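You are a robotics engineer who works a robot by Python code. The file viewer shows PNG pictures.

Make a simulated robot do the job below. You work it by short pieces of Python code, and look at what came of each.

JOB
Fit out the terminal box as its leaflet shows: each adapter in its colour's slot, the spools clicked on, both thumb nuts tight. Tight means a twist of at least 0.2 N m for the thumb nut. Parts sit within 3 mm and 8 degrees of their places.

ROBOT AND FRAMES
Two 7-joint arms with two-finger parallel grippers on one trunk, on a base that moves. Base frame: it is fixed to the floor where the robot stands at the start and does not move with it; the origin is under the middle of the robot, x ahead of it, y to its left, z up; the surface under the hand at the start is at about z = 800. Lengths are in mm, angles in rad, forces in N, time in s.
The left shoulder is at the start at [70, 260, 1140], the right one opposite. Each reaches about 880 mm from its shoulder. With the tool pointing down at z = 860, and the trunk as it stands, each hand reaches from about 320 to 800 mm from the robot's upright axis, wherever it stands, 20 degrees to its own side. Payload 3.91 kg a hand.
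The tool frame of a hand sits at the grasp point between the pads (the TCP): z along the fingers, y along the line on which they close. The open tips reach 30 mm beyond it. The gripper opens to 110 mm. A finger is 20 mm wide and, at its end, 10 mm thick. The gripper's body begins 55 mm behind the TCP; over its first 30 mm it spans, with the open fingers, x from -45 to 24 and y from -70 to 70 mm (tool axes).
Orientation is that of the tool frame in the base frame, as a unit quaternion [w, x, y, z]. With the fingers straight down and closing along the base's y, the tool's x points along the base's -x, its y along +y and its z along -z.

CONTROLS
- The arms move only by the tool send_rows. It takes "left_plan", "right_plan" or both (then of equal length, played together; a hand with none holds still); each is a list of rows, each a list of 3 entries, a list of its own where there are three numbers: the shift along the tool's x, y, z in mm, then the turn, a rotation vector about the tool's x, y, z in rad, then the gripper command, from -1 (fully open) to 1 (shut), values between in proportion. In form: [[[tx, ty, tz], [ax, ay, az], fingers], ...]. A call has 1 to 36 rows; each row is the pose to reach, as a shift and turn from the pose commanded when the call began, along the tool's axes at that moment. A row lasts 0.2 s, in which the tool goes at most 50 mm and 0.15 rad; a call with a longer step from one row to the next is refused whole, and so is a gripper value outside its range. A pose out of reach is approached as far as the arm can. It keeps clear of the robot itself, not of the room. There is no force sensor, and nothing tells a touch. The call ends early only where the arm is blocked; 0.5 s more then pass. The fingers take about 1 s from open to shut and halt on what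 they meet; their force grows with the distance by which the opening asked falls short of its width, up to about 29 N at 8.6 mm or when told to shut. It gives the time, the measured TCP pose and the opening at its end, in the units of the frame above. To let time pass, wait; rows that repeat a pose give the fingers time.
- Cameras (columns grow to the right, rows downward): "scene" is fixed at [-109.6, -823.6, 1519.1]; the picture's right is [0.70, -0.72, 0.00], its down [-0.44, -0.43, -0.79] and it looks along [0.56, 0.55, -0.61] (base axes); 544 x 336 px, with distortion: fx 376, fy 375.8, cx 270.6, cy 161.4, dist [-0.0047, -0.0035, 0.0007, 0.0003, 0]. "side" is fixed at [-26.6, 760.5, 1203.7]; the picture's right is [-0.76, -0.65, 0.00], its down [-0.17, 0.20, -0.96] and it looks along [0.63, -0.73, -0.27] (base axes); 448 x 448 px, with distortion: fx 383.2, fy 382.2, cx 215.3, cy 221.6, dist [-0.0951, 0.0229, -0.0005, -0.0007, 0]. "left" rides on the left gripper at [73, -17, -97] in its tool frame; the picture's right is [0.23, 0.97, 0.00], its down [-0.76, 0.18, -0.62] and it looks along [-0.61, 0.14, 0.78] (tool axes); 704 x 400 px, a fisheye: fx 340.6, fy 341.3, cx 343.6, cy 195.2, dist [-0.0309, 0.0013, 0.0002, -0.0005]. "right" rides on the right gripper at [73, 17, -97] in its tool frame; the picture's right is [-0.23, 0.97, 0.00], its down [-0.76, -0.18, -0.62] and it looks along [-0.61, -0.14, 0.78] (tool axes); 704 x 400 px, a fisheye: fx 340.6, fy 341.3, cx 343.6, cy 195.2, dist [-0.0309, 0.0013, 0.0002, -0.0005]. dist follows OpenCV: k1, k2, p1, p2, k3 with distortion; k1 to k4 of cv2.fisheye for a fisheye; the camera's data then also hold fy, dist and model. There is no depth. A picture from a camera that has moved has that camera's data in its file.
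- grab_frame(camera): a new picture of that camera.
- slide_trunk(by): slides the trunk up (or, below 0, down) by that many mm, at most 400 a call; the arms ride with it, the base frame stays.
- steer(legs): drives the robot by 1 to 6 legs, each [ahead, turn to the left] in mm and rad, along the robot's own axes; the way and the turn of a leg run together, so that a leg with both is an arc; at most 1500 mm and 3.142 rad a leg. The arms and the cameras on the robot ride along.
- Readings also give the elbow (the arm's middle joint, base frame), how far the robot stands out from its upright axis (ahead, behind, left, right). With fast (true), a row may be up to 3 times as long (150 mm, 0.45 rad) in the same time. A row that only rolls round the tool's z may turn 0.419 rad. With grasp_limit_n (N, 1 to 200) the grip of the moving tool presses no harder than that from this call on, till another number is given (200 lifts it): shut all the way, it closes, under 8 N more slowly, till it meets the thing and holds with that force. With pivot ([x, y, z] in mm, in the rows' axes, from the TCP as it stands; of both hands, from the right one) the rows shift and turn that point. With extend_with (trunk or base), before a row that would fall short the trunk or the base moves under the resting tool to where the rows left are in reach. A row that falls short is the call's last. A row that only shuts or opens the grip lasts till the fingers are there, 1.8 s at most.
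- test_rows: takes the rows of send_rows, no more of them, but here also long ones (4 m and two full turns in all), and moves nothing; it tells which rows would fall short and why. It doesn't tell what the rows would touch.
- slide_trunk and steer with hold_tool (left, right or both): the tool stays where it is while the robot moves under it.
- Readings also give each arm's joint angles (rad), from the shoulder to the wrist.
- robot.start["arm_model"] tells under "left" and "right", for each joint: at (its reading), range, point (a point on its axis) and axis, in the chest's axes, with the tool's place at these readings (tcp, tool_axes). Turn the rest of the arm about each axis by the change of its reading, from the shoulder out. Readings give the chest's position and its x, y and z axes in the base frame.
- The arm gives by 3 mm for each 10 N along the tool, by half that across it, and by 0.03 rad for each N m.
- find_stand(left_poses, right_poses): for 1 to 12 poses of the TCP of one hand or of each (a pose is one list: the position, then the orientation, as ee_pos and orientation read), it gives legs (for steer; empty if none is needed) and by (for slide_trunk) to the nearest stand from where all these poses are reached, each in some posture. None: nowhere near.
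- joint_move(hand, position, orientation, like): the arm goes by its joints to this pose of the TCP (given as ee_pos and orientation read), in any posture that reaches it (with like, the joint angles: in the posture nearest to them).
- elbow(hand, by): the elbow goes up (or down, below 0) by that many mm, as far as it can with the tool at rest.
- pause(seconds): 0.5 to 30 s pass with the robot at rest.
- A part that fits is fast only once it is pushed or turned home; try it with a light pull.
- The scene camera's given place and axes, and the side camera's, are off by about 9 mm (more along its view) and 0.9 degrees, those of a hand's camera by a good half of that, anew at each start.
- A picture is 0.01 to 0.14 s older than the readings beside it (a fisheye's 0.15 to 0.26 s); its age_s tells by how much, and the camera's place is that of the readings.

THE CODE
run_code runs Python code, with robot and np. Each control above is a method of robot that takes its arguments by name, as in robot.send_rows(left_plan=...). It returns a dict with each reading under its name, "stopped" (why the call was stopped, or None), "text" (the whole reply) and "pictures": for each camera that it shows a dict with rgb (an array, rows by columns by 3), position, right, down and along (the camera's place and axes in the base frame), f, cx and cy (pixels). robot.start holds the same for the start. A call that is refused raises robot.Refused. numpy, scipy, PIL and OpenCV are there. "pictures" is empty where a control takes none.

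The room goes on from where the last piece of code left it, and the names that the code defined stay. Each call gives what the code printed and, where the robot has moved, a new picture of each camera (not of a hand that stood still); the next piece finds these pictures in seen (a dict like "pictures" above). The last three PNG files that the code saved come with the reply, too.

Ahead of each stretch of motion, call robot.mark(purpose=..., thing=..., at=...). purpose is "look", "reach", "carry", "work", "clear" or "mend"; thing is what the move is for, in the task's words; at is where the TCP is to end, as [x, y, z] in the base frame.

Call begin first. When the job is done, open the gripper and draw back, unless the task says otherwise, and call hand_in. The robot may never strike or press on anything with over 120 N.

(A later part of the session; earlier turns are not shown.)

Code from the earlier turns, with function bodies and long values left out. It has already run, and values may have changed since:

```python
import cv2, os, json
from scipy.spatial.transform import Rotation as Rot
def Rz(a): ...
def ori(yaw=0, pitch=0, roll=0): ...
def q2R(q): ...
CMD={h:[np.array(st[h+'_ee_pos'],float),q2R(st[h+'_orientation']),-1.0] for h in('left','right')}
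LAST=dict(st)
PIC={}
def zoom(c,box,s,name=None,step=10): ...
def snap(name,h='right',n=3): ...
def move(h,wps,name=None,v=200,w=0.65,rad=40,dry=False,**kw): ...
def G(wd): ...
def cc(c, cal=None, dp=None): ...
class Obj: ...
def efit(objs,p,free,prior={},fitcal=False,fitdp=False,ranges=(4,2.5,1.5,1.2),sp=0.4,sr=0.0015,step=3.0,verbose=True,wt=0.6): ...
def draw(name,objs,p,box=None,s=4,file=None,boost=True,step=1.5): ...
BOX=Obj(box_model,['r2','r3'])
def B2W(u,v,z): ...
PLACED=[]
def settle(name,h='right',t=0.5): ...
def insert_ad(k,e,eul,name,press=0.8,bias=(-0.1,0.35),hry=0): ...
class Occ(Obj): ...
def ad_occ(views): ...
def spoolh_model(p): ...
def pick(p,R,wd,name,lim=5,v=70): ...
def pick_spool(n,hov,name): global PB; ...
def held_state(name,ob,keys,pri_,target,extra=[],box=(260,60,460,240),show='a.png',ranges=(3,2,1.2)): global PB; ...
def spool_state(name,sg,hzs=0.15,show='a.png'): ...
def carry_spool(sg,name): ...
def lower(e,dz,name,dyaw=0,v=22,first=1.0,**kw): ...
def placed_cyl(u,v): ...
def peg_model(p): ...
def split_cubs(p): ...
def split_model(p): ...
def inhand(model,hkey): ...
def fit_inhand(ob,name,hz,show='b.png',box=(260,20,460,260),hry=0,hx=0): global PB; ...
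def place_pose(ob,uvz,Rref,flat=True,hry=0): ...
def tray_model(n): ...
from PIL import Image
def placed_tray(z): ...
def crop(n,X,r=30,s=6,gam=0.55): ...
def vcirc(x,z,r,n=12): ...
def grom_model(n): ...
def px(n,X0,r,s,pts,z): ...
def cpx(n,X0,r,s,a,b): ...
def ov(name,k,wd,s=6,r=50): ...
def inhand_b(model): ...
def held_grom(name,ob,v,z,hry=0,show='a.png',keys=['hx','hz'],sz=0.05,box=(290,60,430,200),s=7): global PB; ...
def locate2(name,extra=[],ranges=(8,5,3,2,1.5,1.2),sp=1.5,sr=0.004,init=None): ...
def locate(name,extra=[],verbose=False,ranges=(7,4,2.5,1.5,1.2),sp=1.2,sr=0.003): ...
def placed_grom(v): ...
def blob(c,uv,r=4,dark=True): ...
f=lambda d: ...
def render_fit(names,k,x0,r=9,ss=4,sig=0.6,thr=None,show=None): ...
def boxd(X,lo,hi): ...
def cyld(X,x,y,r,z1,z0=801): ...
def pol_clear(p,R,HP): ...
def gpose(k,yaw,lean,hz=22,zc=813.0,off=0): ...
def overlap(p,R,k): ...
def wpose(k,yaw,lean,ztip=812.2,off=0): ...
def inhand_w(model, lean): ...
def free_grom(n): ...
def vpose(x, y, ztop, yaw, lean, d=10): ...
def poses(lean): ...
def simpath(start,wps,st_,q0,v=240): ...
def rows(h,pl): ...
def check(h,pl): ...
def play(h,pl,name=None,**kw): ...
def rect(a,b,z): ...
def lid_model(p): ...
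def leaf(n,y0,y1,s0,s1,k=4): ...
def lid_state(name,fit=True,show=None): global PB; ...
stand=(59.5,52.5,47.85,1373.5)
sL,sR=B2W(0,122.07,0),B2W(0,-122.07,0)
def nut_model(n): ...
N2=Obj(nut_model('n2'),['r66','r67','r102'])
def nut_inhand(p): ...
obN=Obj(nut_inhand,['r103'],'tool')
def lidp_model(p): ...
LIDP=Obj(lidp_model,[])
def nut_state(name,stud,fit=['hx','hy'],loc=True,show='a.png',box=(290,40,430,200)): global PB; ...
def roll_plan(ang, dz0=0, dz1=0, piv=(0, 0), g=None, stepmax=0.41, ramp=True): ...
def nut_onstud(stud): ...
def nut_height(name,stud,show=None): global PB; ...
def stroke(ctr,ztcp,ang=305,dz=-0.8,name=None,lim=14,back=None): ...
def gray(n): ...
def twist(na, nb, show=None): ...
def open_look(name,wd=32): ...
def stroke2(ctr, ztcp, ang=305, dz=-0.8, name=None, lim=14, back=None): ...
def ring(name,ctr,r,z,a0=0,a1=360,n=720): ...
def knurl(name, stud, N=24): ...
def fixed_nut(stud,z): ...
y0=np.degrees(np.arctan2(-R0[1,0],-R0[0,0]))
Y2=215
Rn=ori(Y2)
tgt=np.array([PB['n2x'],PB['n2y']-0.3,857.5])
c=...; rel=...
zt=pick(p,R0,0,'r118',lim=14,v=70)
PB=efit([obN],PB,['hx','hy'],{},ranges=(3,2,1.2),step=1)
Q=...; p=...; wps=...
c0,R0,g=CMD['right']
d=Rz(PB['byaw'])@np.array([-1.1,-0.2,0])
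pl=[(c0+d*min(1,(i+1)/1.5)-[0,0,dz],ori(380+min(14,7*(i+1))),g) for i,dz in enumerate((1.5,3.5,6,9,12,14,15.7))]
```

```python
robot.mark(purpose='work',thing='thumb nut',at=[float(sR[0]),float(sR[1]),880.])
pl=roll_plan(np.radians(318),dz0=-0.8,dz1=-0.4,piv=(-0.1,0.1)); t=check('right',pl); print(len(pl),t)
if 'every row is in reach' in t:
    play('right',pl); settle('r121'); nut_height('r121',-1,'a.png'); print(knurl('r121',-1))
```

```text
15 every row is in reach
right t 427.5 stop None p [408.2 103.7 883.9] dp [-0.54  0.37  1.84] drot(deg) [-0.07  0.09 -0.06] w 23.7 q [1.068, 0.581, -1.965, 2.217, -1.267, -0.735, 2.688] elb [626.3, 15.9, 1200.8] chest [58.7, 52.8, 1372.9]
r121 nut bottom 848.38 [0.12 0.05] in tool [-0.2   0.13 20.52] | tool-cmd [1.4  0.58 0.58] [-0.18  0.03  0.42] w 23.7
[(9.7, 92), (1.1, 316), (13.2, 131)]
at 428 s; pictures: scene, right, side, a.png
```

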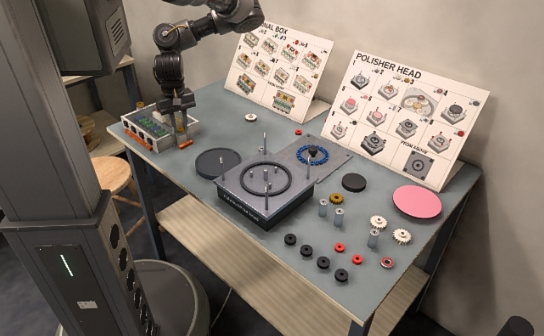

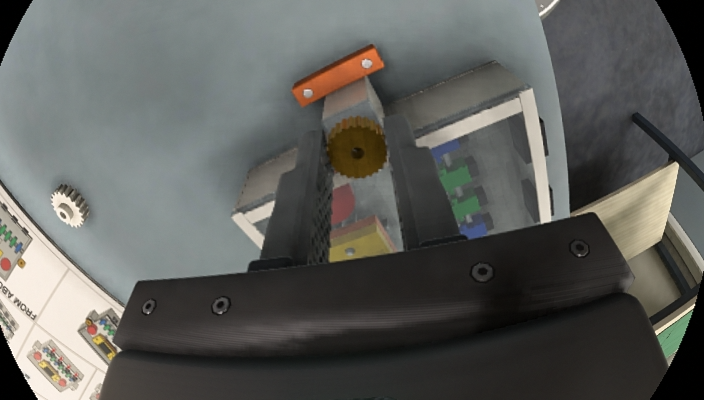

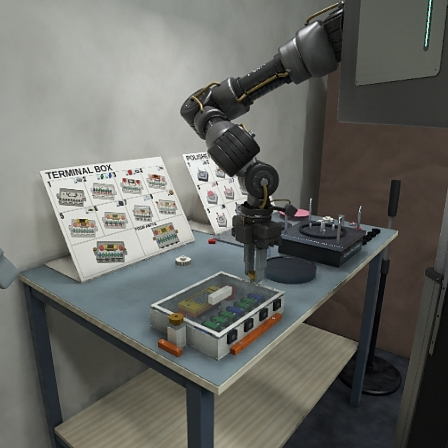

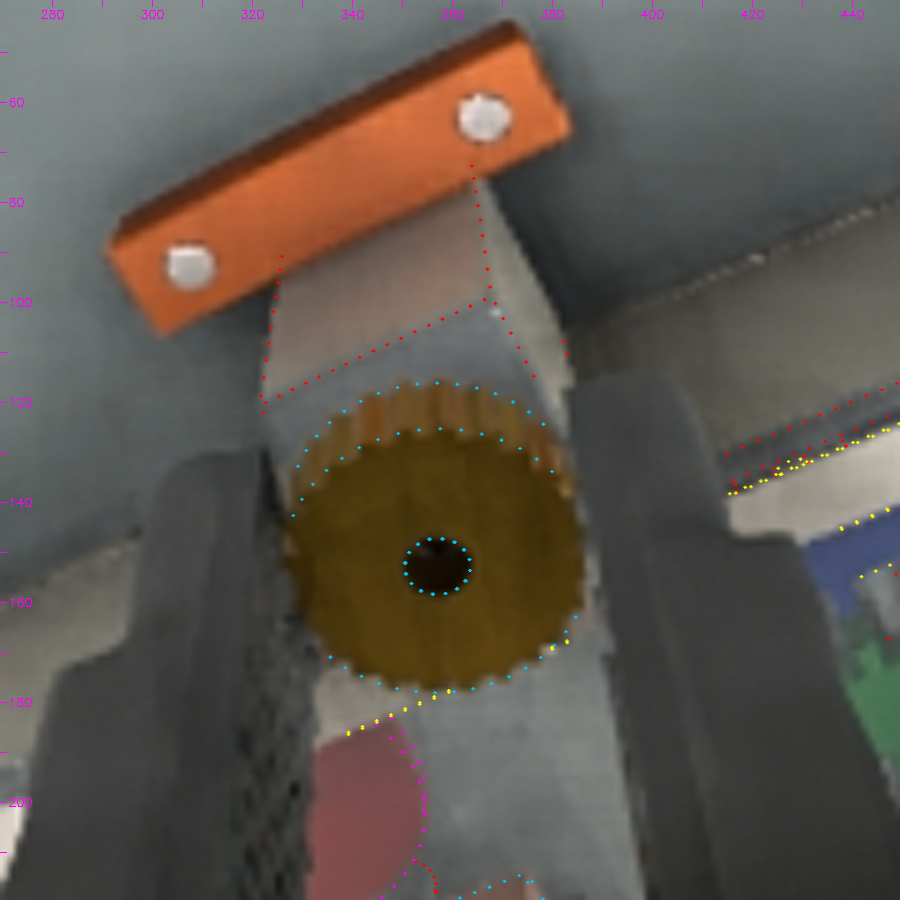

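```python
cR=CMD['right'][0][:2].copy()
stroke(cR,882.4,ang=316,back=316,dz=-0.7,name='r122'); nut_height('r122',-1); print(knurl('r122',-1)); h1=PB['nzb']
if 0.35<848.38-h1<1.1:
    stroke(cR,881.7,ang=316,back=316,dz=-0.7,name='r123'); nut_height('r123',-1,'a.png'); print(knurl('r123',-1))
```

```text
right t 436.2 stop None p [409.4 105.5 881.6] dp [ 0.66  2.17 -0.1 ] drot(deg) [ 0.09  0.07 -0.13] w 22.5 q [1.08, 0.579, -1.988, 2.211, -1.237, -0.735, 2.677] elb [631.5, 21.8, 1205.9] chest [58.8, 54.0, 1372.9]
r122 nut bottom 847.69 [-0.01  0.12] in tool [ 0.99  0.07 20.01] | tool-cmd [ 1.64  1.69 -0.27] [0.02 0.1  0.32] w 22.5
[(6.7, 125), (14.8, 318), (1.3, 94)]
right t 445.1 stop None p [408.4 103.1 881.6] dp [-0.34 -0.23  0.6 ] drot(deg) [ 0.07 -0.09 -0.13] w 22.5 q [1.079, 0.576, -1.983, 2.218, -1.253, -0.738, 2.693] elb [628.1, 22.6, 1202.5] chest [59.6, 53.5, 1371.6]
r123 nut bottom 847.07 [0.14 0.08] in tool [-0.08  0.16 20.47] | tool-cmd [1.41 0.64 0.27] [-0.01 -0.09  0.13] w 22.5
[(6.3, 316), (14.1, 246), (3.1, 72)]
at 446 s; pictures: scene, side, a.png
```

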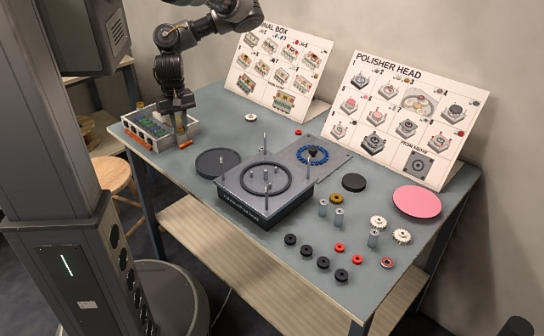

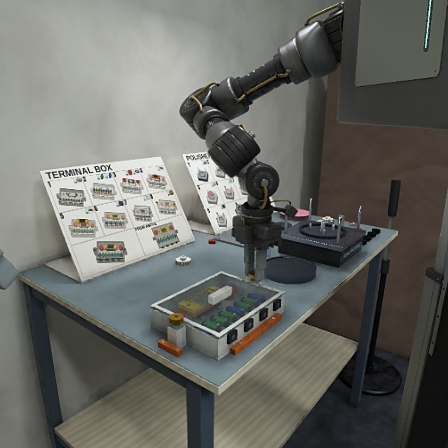

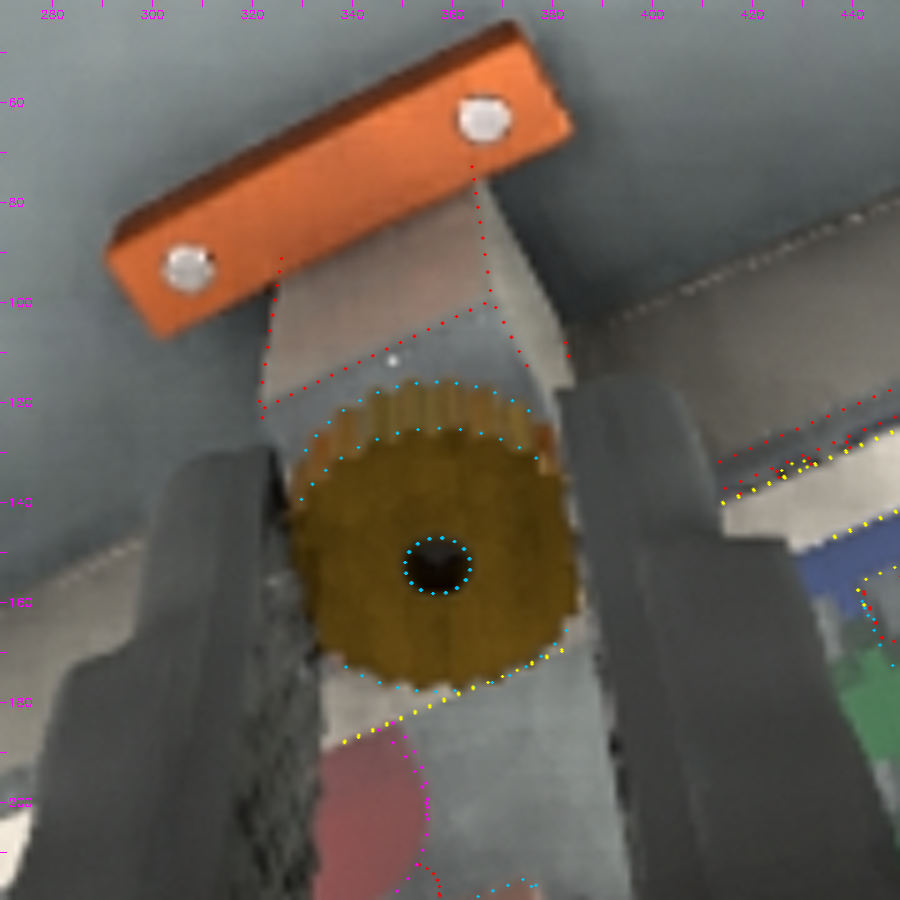

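```python
stroke(cR,881.0,ang=315,back=315,dz=-0.6,name='r124'); nut_height('r124',-1,'a.png'); print(knurl('r124',-1)); twist('r123','r124');
```

```text
right t 453.7 stop None p [409.8 102.4 879.9] dp [ 1.06 -0.93 -0.5 ] drot(deg) [-0.09 -0.07  0.03] w 22.5 q [1.066, 0.579, -1.979, 2.201, -1.243, -0.74, 2.665] elb [627.2, 17.7, 1204.4] chest [59.9, 52.2, 1375.3]
r124 nut bottom 846.28 [0.04 0.07] in tool [-0.4   0.08 19.93] | tool-cmd [ 1.26  0.43 -0.45] [-0.25 -0.09  0.46] w 22.5
[(7.1, 147), (14.2, 254), (8.1, 18)]
r123 r124 hand shift [ 0.05 -0.32 -1.1 ] turn [-0.23  0.1   0.41] +- 0.005 cmd turn -0.0 | box [ 0.03  0.01 -0.07] | n 62 19 res 0.07
at 454 s; pictures: scene, side, a.png
```

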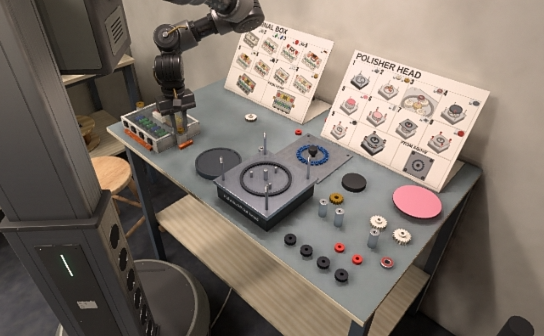

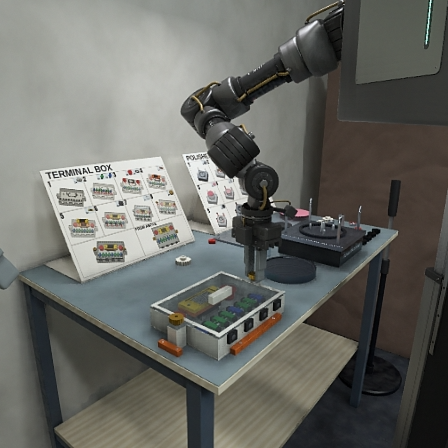

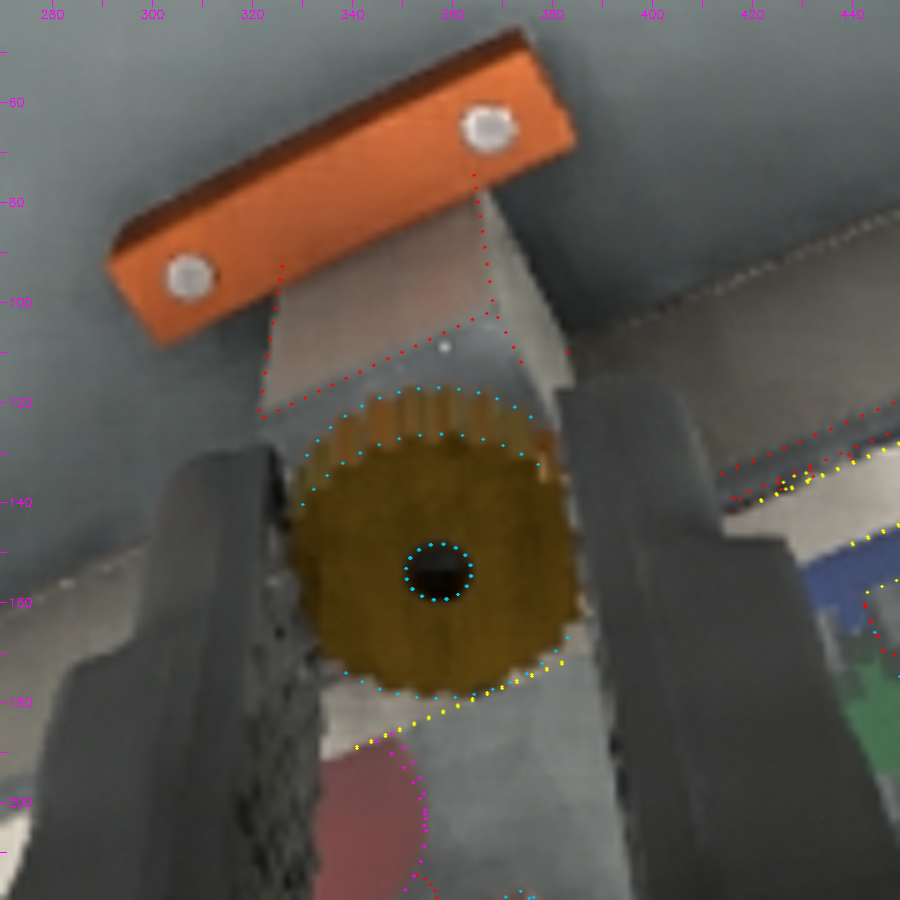

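```python
stroke(cR,880.3,ang=270,back=315,dz=-0.4,name='r125'); nut_height('r125',-1,'a.png'); print(knurl('r125',-1))
```

```text
right t 462.4 stop None p [409.7 102.7 879.7] dp [ 0.96 -0.63 -0.2 ] drot(deg) [-0.16 -0.04  0.18] w 23.4 q [1.082, 0.574, -2.005, 2.199, -1.218, -0.737, 1.878] elb [628.0, 22.2, 1209.8] chest [59.9, 52.5, 1375.2]
r125 nut bottom 845.93 [0.13 0.01] in tool [-0.18  0.24 20.22] | tool-cmd [ 1.65  0.76 -0.02] [-0.09  0.12  0.52] w 23.4
[(8.6, 855), (9.3, 596), (2.8, 48)]
at 463 s; pictures: scene, right, side, a.png
```

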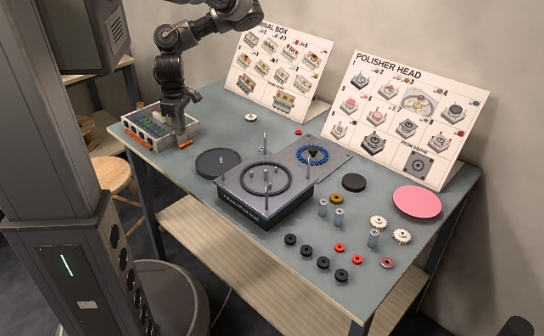

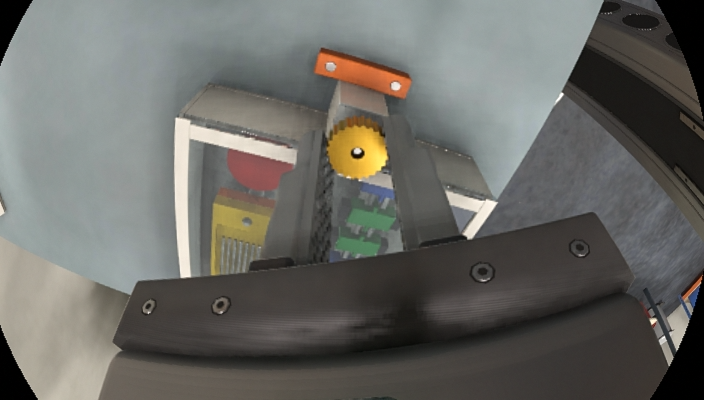

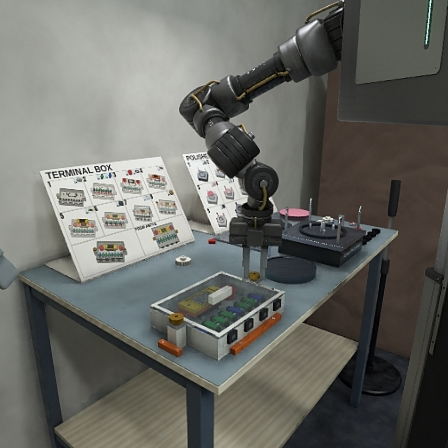

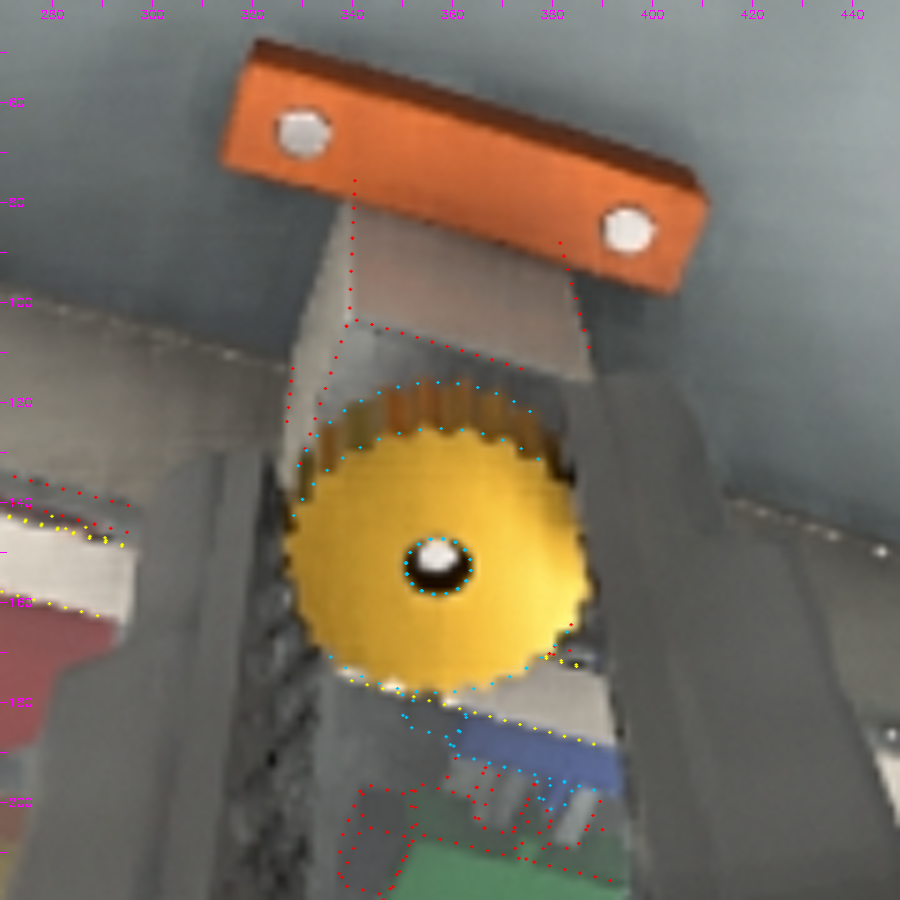

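```python
c0,R0,g=CMD['right']
pl=[(c0,R0,1.0),(c0,R0,1.0)]+roll_plan(np.radians(9),stepmax=0.08)
play('right',pl,grasp_limit_n=200); settle('r126')
nut_height('r126',-1,'a.png'); print(knurl('r126',-1), LAST['right_joint angles'])
```

```text
right t 464.2 stop None p [409.7 102.7 879.7] dp [ 0.96 -0.63 -0.2 ] drot(deg) [ 0.09 -0.06  0.59] w 23.4 q [1.075, 0.576, -1.997, 2.201, -1.229, -0.742, 2.032] elb [627.6, 22.0, 1207.4] chest [60.2, 52.7, 1375.2]
r126 nut bottom 845.96 [0.02 0.07] in tool [ 0.03  0.1  20.2 ] | tool-cmd [ 1.36  0.81 -0.01] [ 0.01 -0.06  0.68] w 23.4
[(2.2, 41), (4.5, 320), (7.9, 148)] [1.075, 0.576, -1.997, 2.203, -1.227, -0.742, 2.035]
at 465 s; pictures: scene, right, side, a.png
```

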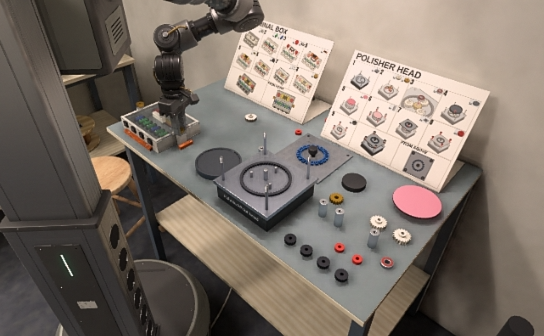

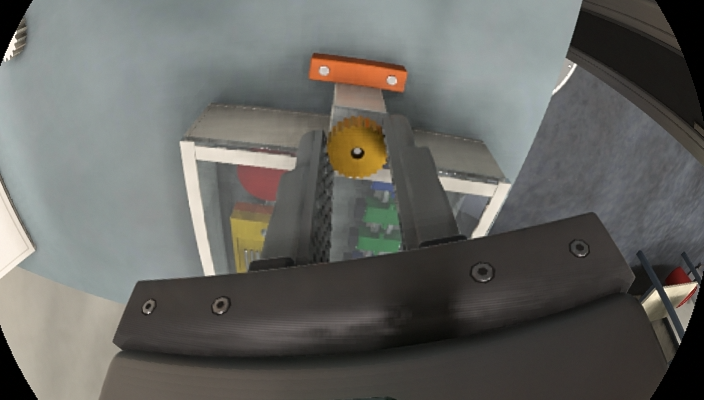

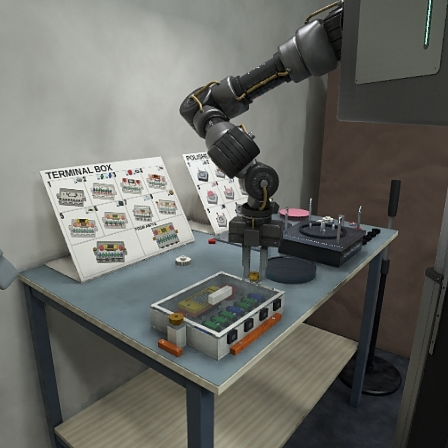

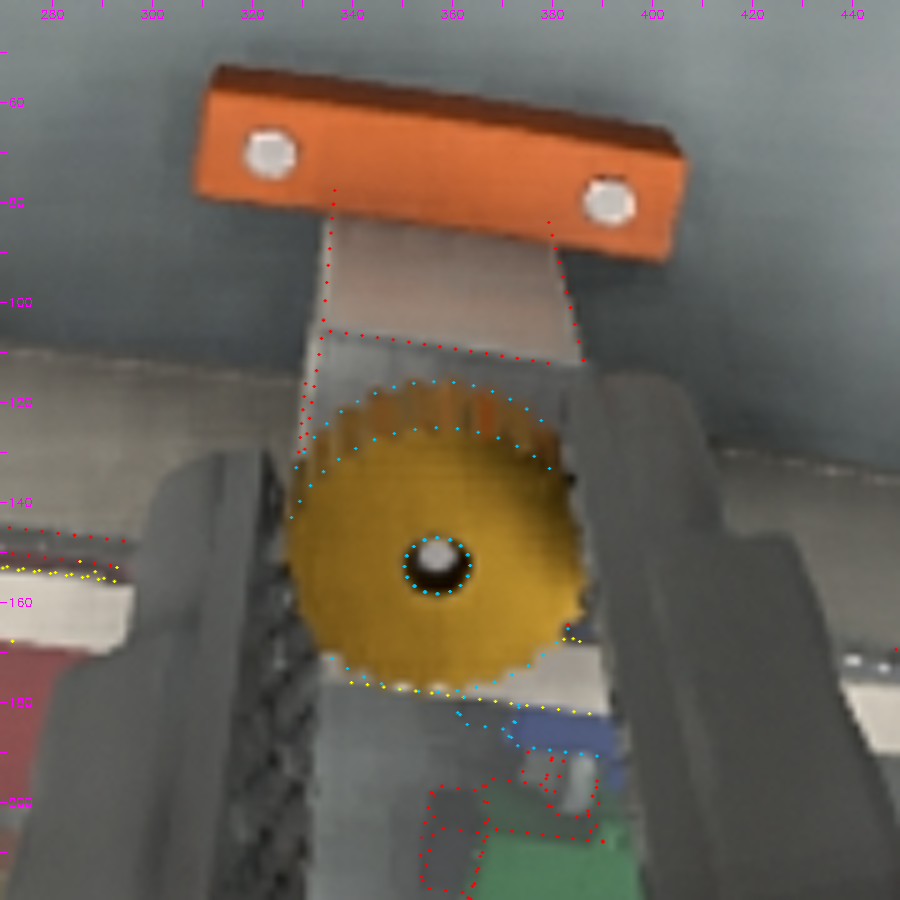

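```python
open_look('r127'); sb=twist('r126','r127','b.png'); print('torque',np.radians(-sb)/0.03); nut_height('r127',-1,'a.png'); print(knurl('r127',-1),LAST['right_joint angles'])
```

```text
right t 466.1 stop None p [409.5 102.4 879.6] dp [ 0.76 -0.93 -0.3 ] drot(deg) [0.   0.   0.17] w 32.0 q [1.075, 0.576, -1.995, 2.201, -1.227, -0.742, 2.035] elb [627.6, 22.0, 1207.4] chest [60.0, 52.5, 1375.2]
r126 r127 hand shift [-0.25 -0.19 -0.21] turn [-0.04  0.03 -0.14] +- 0.007 cmd turn 0.0 | box [-0.08  0.15  0.04] | n 35 12 res 0.09
torque 0.0841260513459442
r127 nut bottom 846.17 [0.01 0.01] in tool [-0.18 -0.28 19.93] | tool-cmd [ 1.1   0.48 -0.06] [-0.03 -0.07  0.57] w 32.0
[(3.9, 199), (4.1, 495), (11.4, 43)] [1.075, 0.576, -1.995, 2.201, -1.227, -0.742, 2.035]
at 467 s; pictures: scene, right, side, b.png, a.png
```

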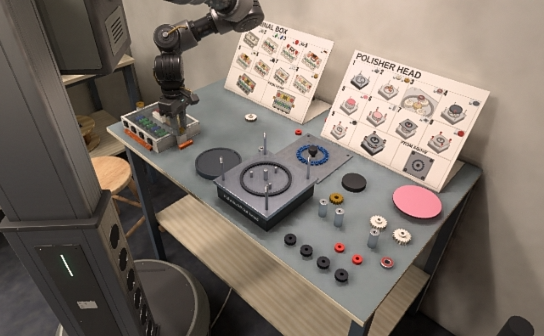

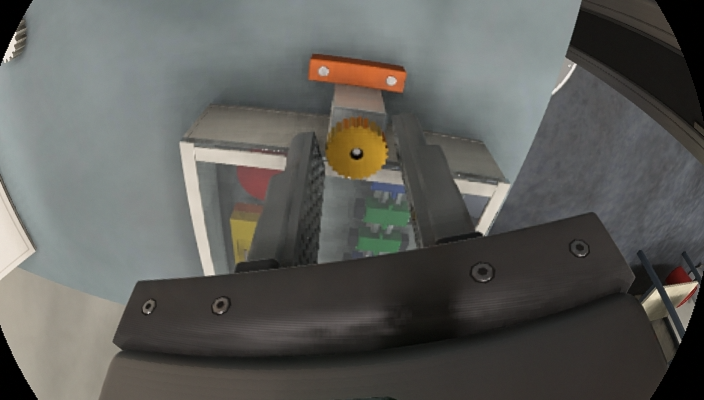

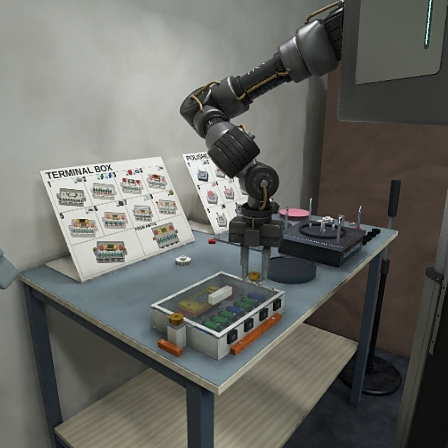

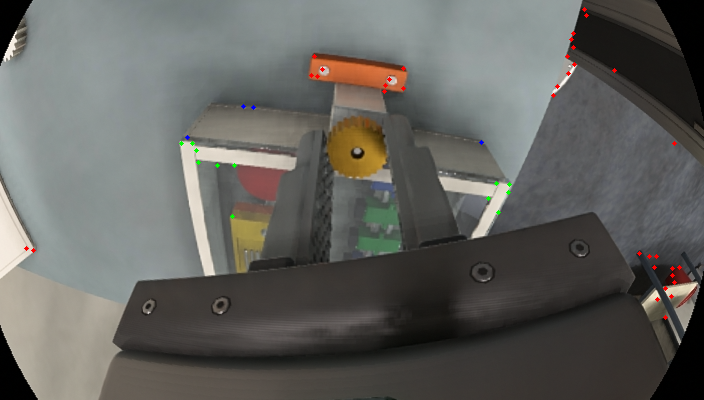

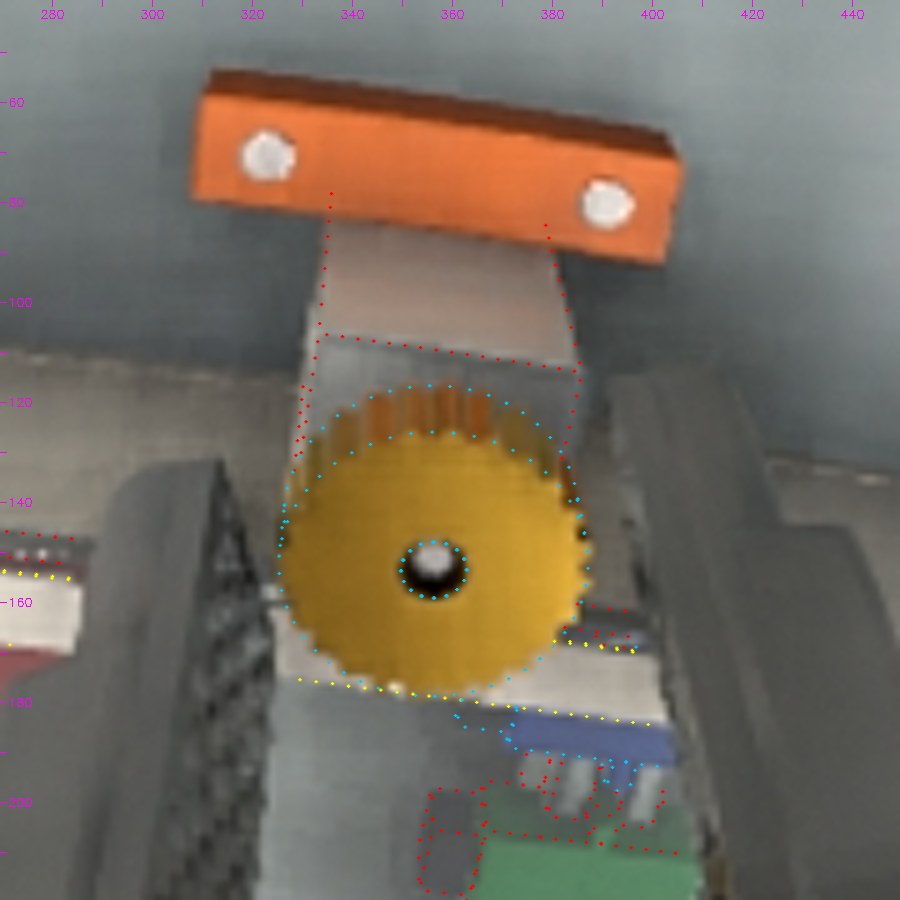

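```python
c0,R0,go=CMD['right']; p1=c0+[-0.1,0.1,0]; R1=ori(126)
pl=[(p1,ori(119),go),(p1,R1,go),(p1,R1,1.0),(p1,R1,1.0)]
keepc=CMD['right']; CMD['right']=[p1,R1,1.0]; pl+=roll_plan(np.radians(12),stepmax=0.075); CMD['right']=keepc
play('right',pl,grasp_limit_n=200); settle('r128')
nut_height('r128',-1,'a.png'); print(knurl('r128',-1), LAST['right_joint angles'], np.degrees(Rot.from_matrix(q2R(LAST['right_orientation'])@CMD['right'][1].T).as_rotvec())); twist('r127','r128');
```

```text
right t 469.2 stop None p [408.6 103.3 881.1] dp [-0.04 -0.13  1.2 ] drot(deg) [ 0.29 -0.19  0.91] w 22.6 q [1.084, 0.574, -2.005, 2.21, -1.223, -0.745, 1.995] elb [626.5, 22.6, 1208.7] chest [60.2, 53.9, 1373.9]
r128 nut bottom 846.11 [-0.05  0.03] in tool [ 0.48  0.1  19.88] | tool-cmd [ 1.24  1.06 -0.18] [ 0.2  -0.16  1.  ] w 22.6
[(10.1, 254), (12.7, 371), (0.2, 299)] [1.082, 0.574, -2.004, 2.21, -1.223, -0.745, 2.002] [ 0.29 -0.19  0.5 ]
r127 r128 hand shift [0.31 0.61 0.36] turn [ 0.2  -0.03  2.56] +- 0.013 cmd turn 2.0 | box [-0.07  0.1   0.1 ] | n 24 10 res 0.18
at 470 s; pictures: scene, right, side, a.png
```

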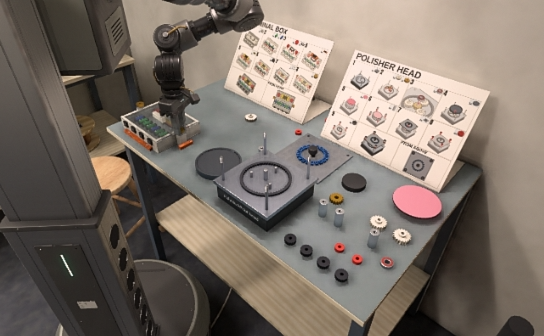

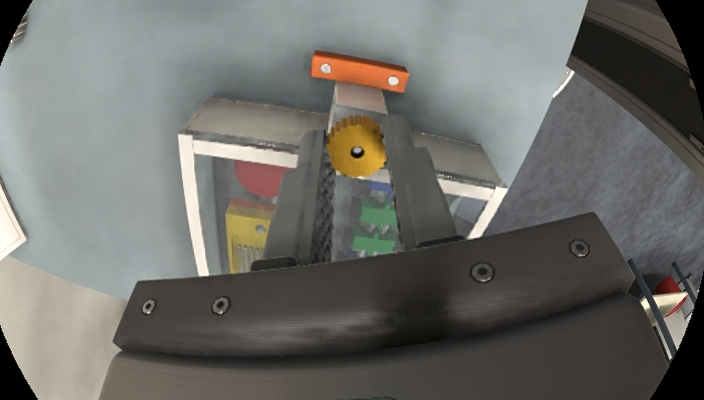

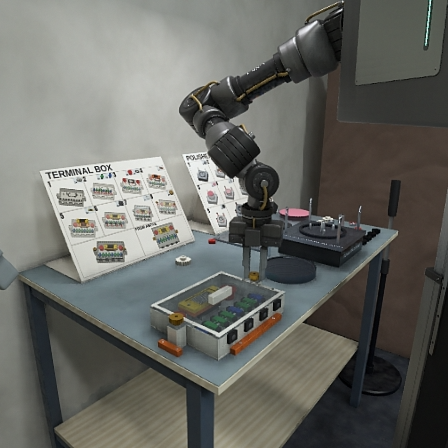

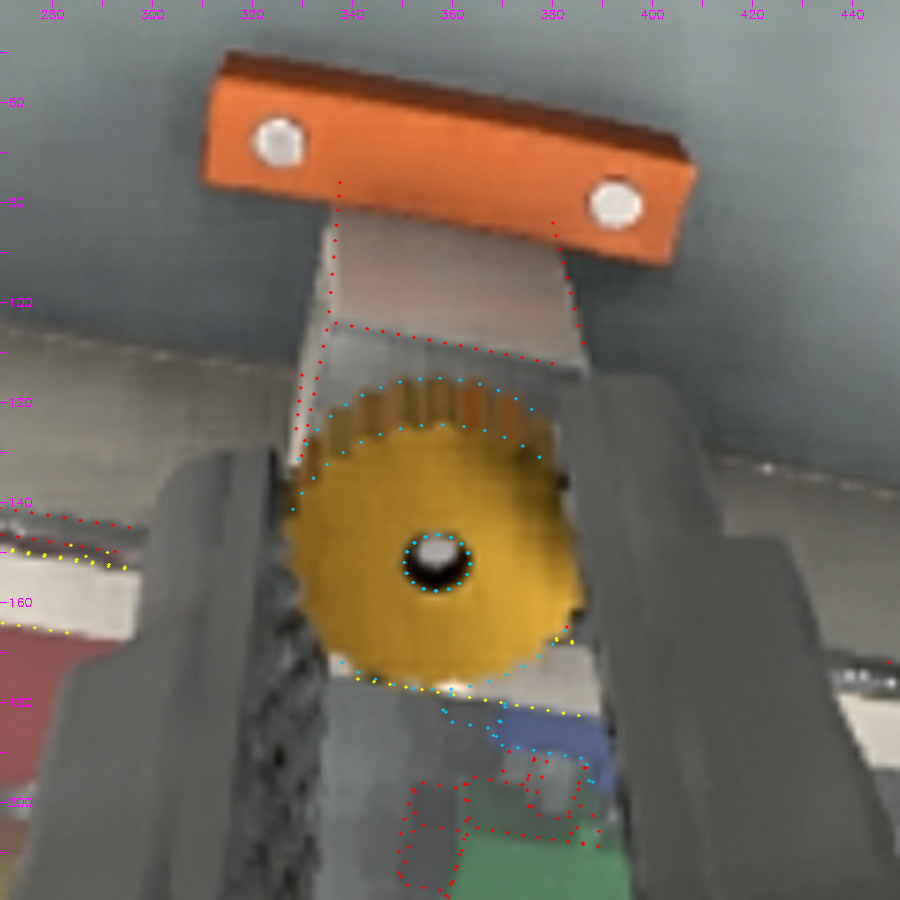

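```python
play('right',roll_plan(np.radians(5),stepmax=0.1)); settle('r129')
nut_height('r129',-1); print(knurl('r129',-1), LAST['right_joint angles'])
open_look('r130'); sb=twist('r129','r130'); print('torque',np.radians(-sb)/0.03); nut_height('r130',-1,'a.png'); print(knurl('r130',-1),LAST['right_joint angles'])
```

```text
right t 470.3 stop None p [408.8 103.2 881. ] dp [ 0.16 -0.23  1.1 ] drot(deg) [0.16 0.03 0.47] w 23.0 q [1.08, 0.574, -1.998, 2.206, -1.229, -0.738, 2.089] elb [627.1, 20.5, 1207.1] chest [60.4, 53.5, 1373.9]
r129 nut bottom 846.2 [-0.12 -0.02] in tool [ 0.26 -0.02 19.9 ] | tool-cmd [ 1.28  0.87 -0.07] [ 0.04 -0.05  0.69] w 23.0
[(9.4, 236), (10.1, 359), (13.4, 102)] [1.08, 0.576, -1.998, 2.206, -1.229, -0.74, 2.091]
right t 471.6 stop None p [408.7 104.8 881.8] dp [0.06 1.37 1.9 ] drot(deg) [ 0.16  0.03 -0.13] w 31.8 q [1.082, 0.576, -1.997, 2.208, -1.23, -0.738, 2.1] elb [627.1, 20.5, 1207.1] chest [60.2, 53.4, 1373.9]
r129 r130 hand shift [-0.65 -0.56  0.38] turn [-0.02 -0.04 -0.43] +- 0.009 cmd turn 0.0 | box [-0.22 -0.21  0.03] | n 34 9 res 0.12
torque 0.25129901525172715
r130 nut bottom 846.11 [-0.14 -0.06] in tool [-0.13 -0.72 20.62] | tool-cmd [0.74 0.28 0.56] [ 0.03 -0.07  0.26] w 31.8
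[(9.1, 145), (9.7, 408), (12.8, 166)] [1.08, 0.576, -1.997, 2.21, -1.23, -0.738, 2.101]
at 472 s; pictures: scene, right, side, a.png
```

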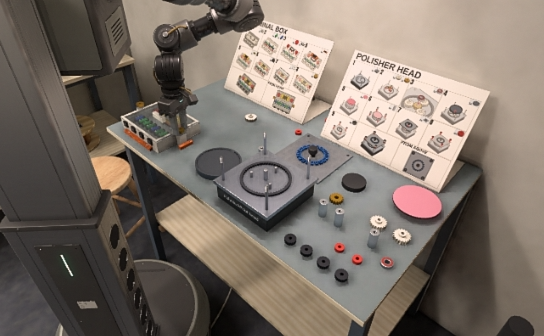

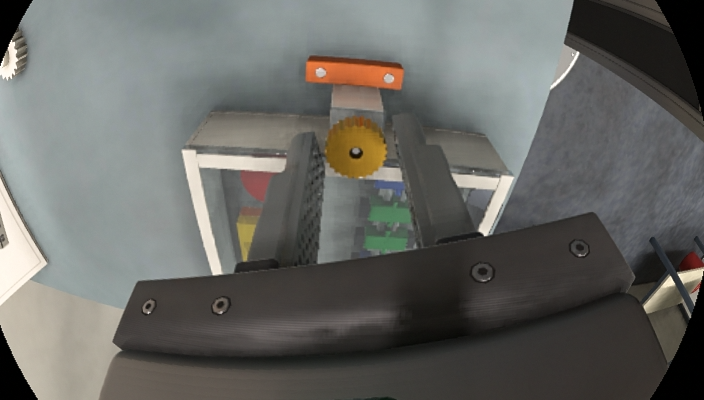

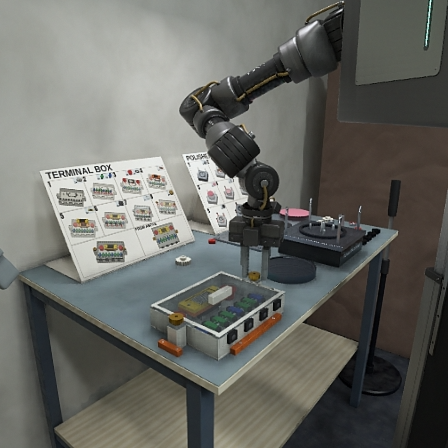

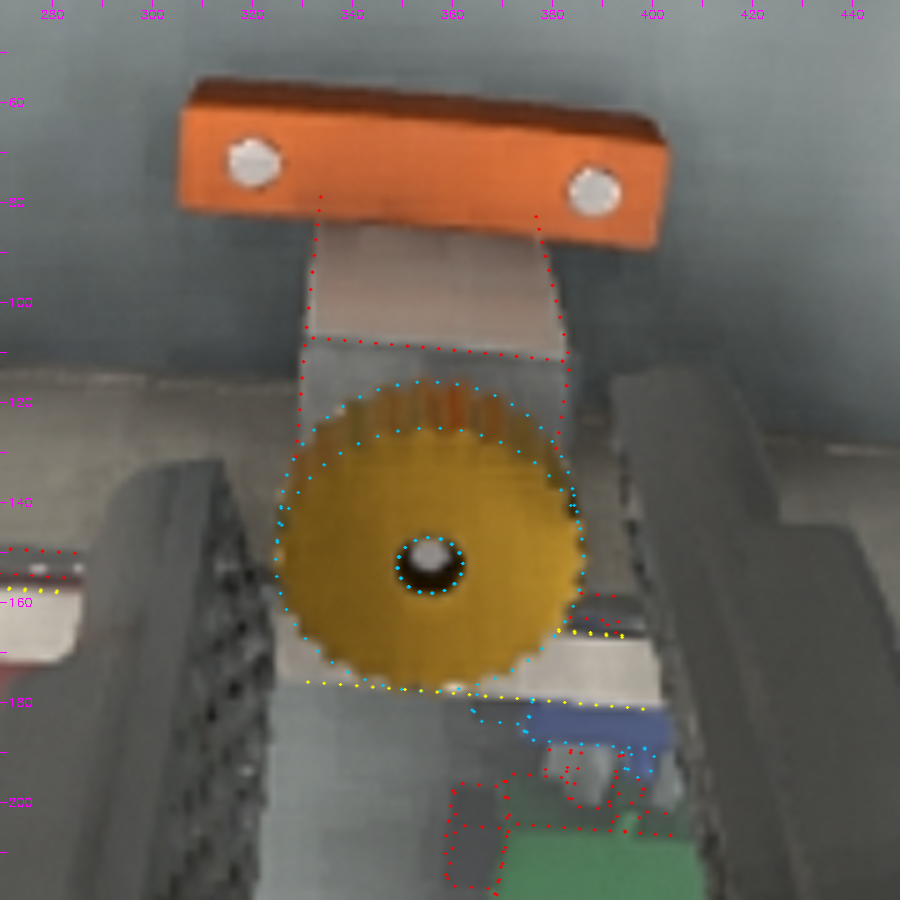

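```python
PLACED.append(Obj(fixed_nut(-1,846.4),[]))
c0,R0,g=CMD['right']; end=np.array([425,135,1030.])
robot.mark(purpose='clear',thing='thumb nut',at=[float(a) for a in end])
move('right',[(c0+[0,0,40],R0,g,130),(end,ori(100),-1.0)],v=200)
settle('r131'); snap('r131',n=8); snap('d11','side',n=8); snap('s5','scene',n=8); snap('l5','left',n=6)
c=locate('r131',[LIDP]+PLACED,verbose=True)
draw('r131',[BOX,LIDP]+PLACED,PB,(200,0,520,260),4,'a.png',step=4)
zoom(PIC['d11'],(140,260,300,370),7,'b.png')
Image.fromarray(np.hstack([cv2.resize(PIC[n]['rgb'][40:320,100:470],None,fx=2,fy=2,interpolation=cv2.INTER_CUBIC) for n in['s0','s5']])).save('c.png')
```

```text
right t 474.6 stop None p [ 423.5  137.5 1030.3] dp [-1.5  2.5  0.3] drot(deg) [0.15 0.18 0.14] w 109.4 q [1.859, 0.272, -2.491, 2.513, -0.782, -0.435, 2.583] elb [605.8, 144.3, 1455.8] chest [60.3, 52.6, 1372.1]

r131 dp-prior [ 1.11  0.26  0.65  0.09 -0.09  0.31]
fit [('r131', 300, 0.37), ('r131', 960, 0.19), ('r131', 49, 0.3), ('r131', 52, 0.31), ('r131', 47, 0.33), ('r131', 56, 0.31), ('r131', 66, 0.33), ('r131', 73, 0.43), ('r131', 46, 0.36), ('r131', 66, 0.33), ('r131', 37, 0.31), ('r131', 26, 0.27), ('r131', 94, 0.28), ('r131', 209, 0.29), ('r131', 31, 0.44), ('r131', 30, 0.47), ('r131', 32, 0.4), ('r131', 25, 0.52), ('r131', 20, 0.31), ('r131', 77, 0.28)]
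at 475 s; pictures: scene, right, side, a.png, b.png, c.png
```

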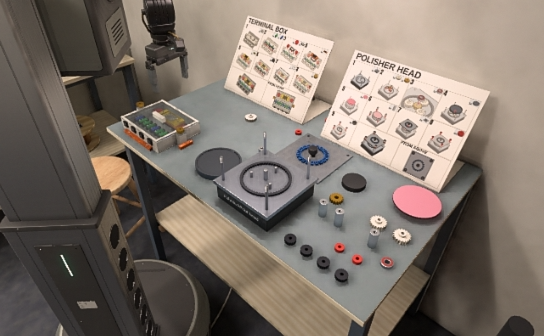

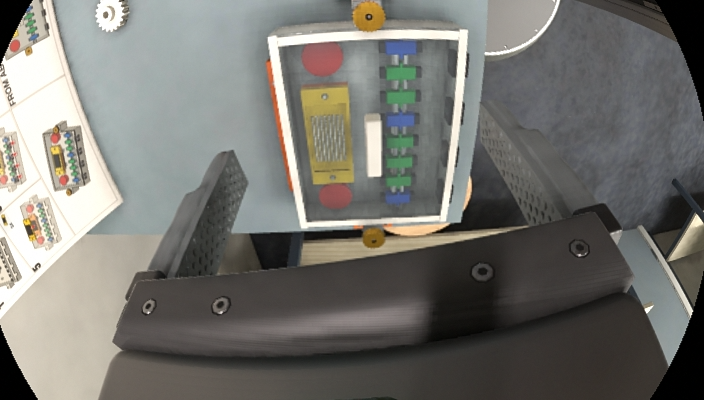

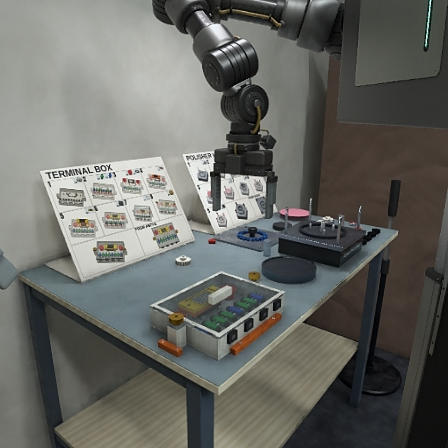

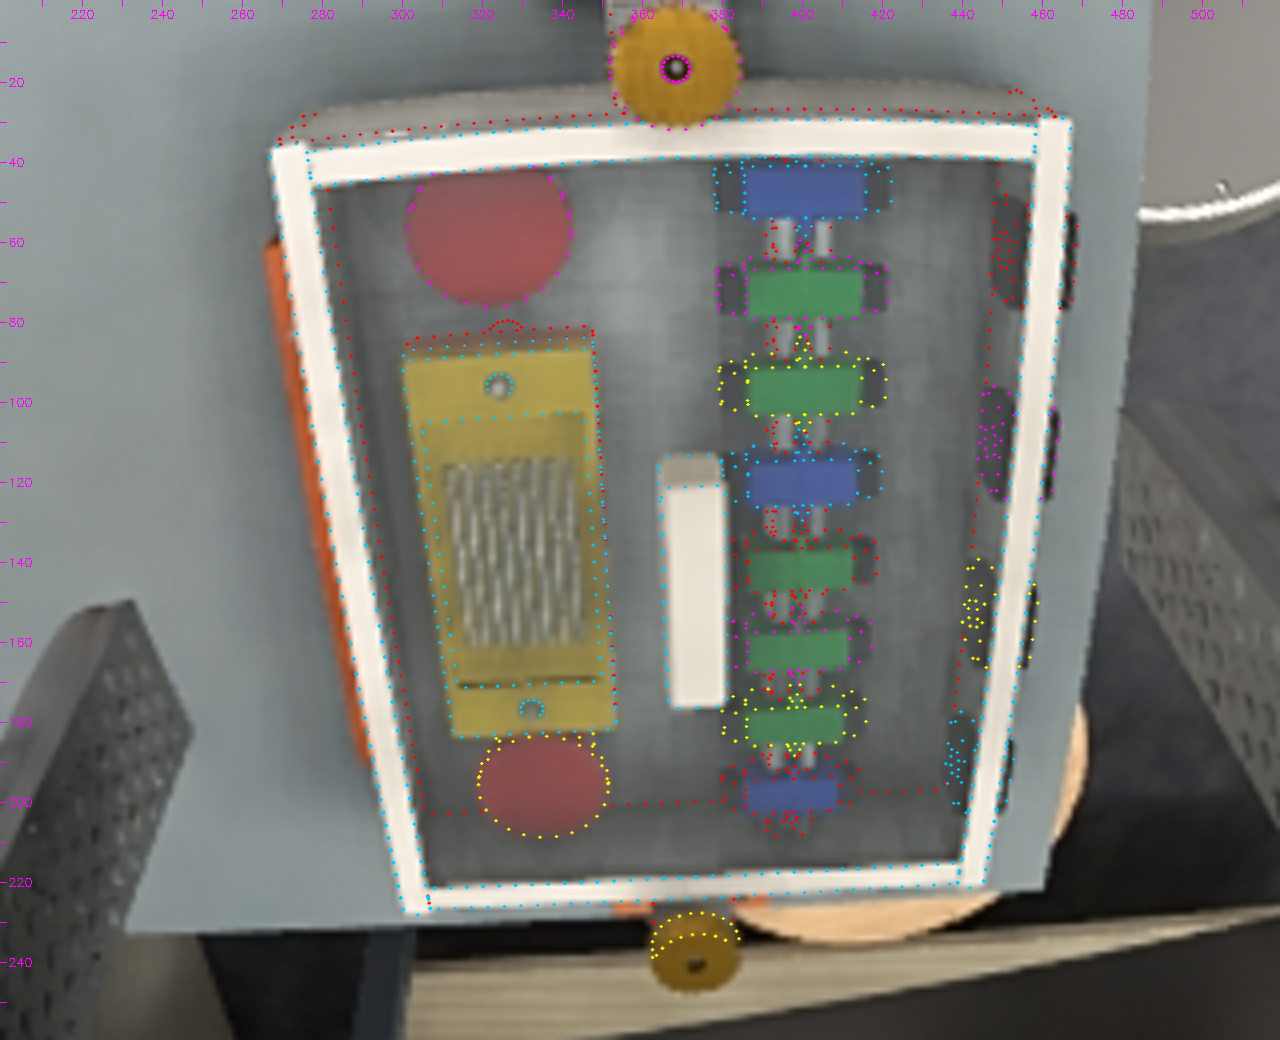

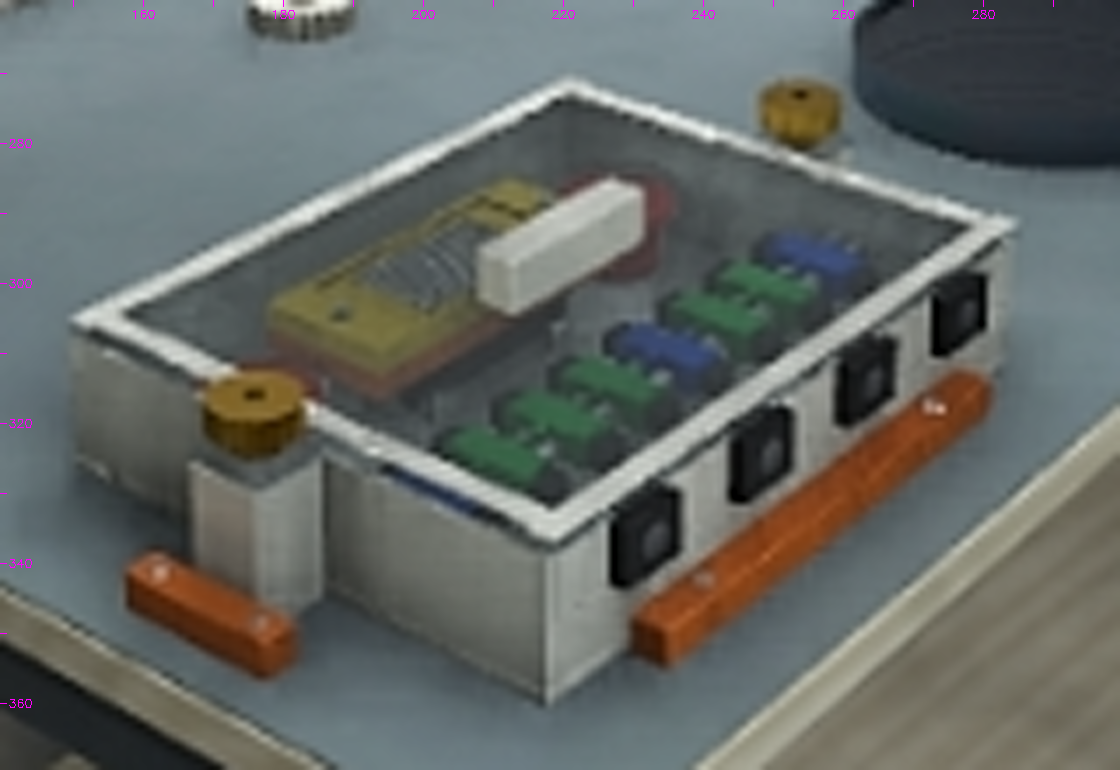

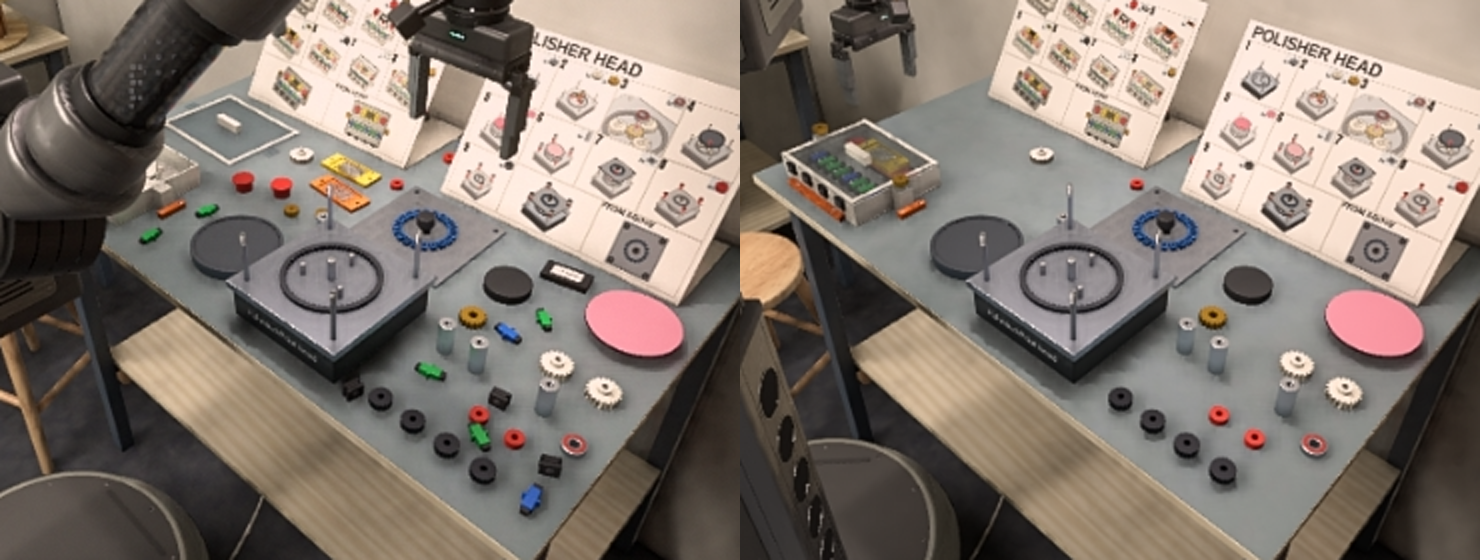

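Request:
hand_in()

```text
Handed in.
```

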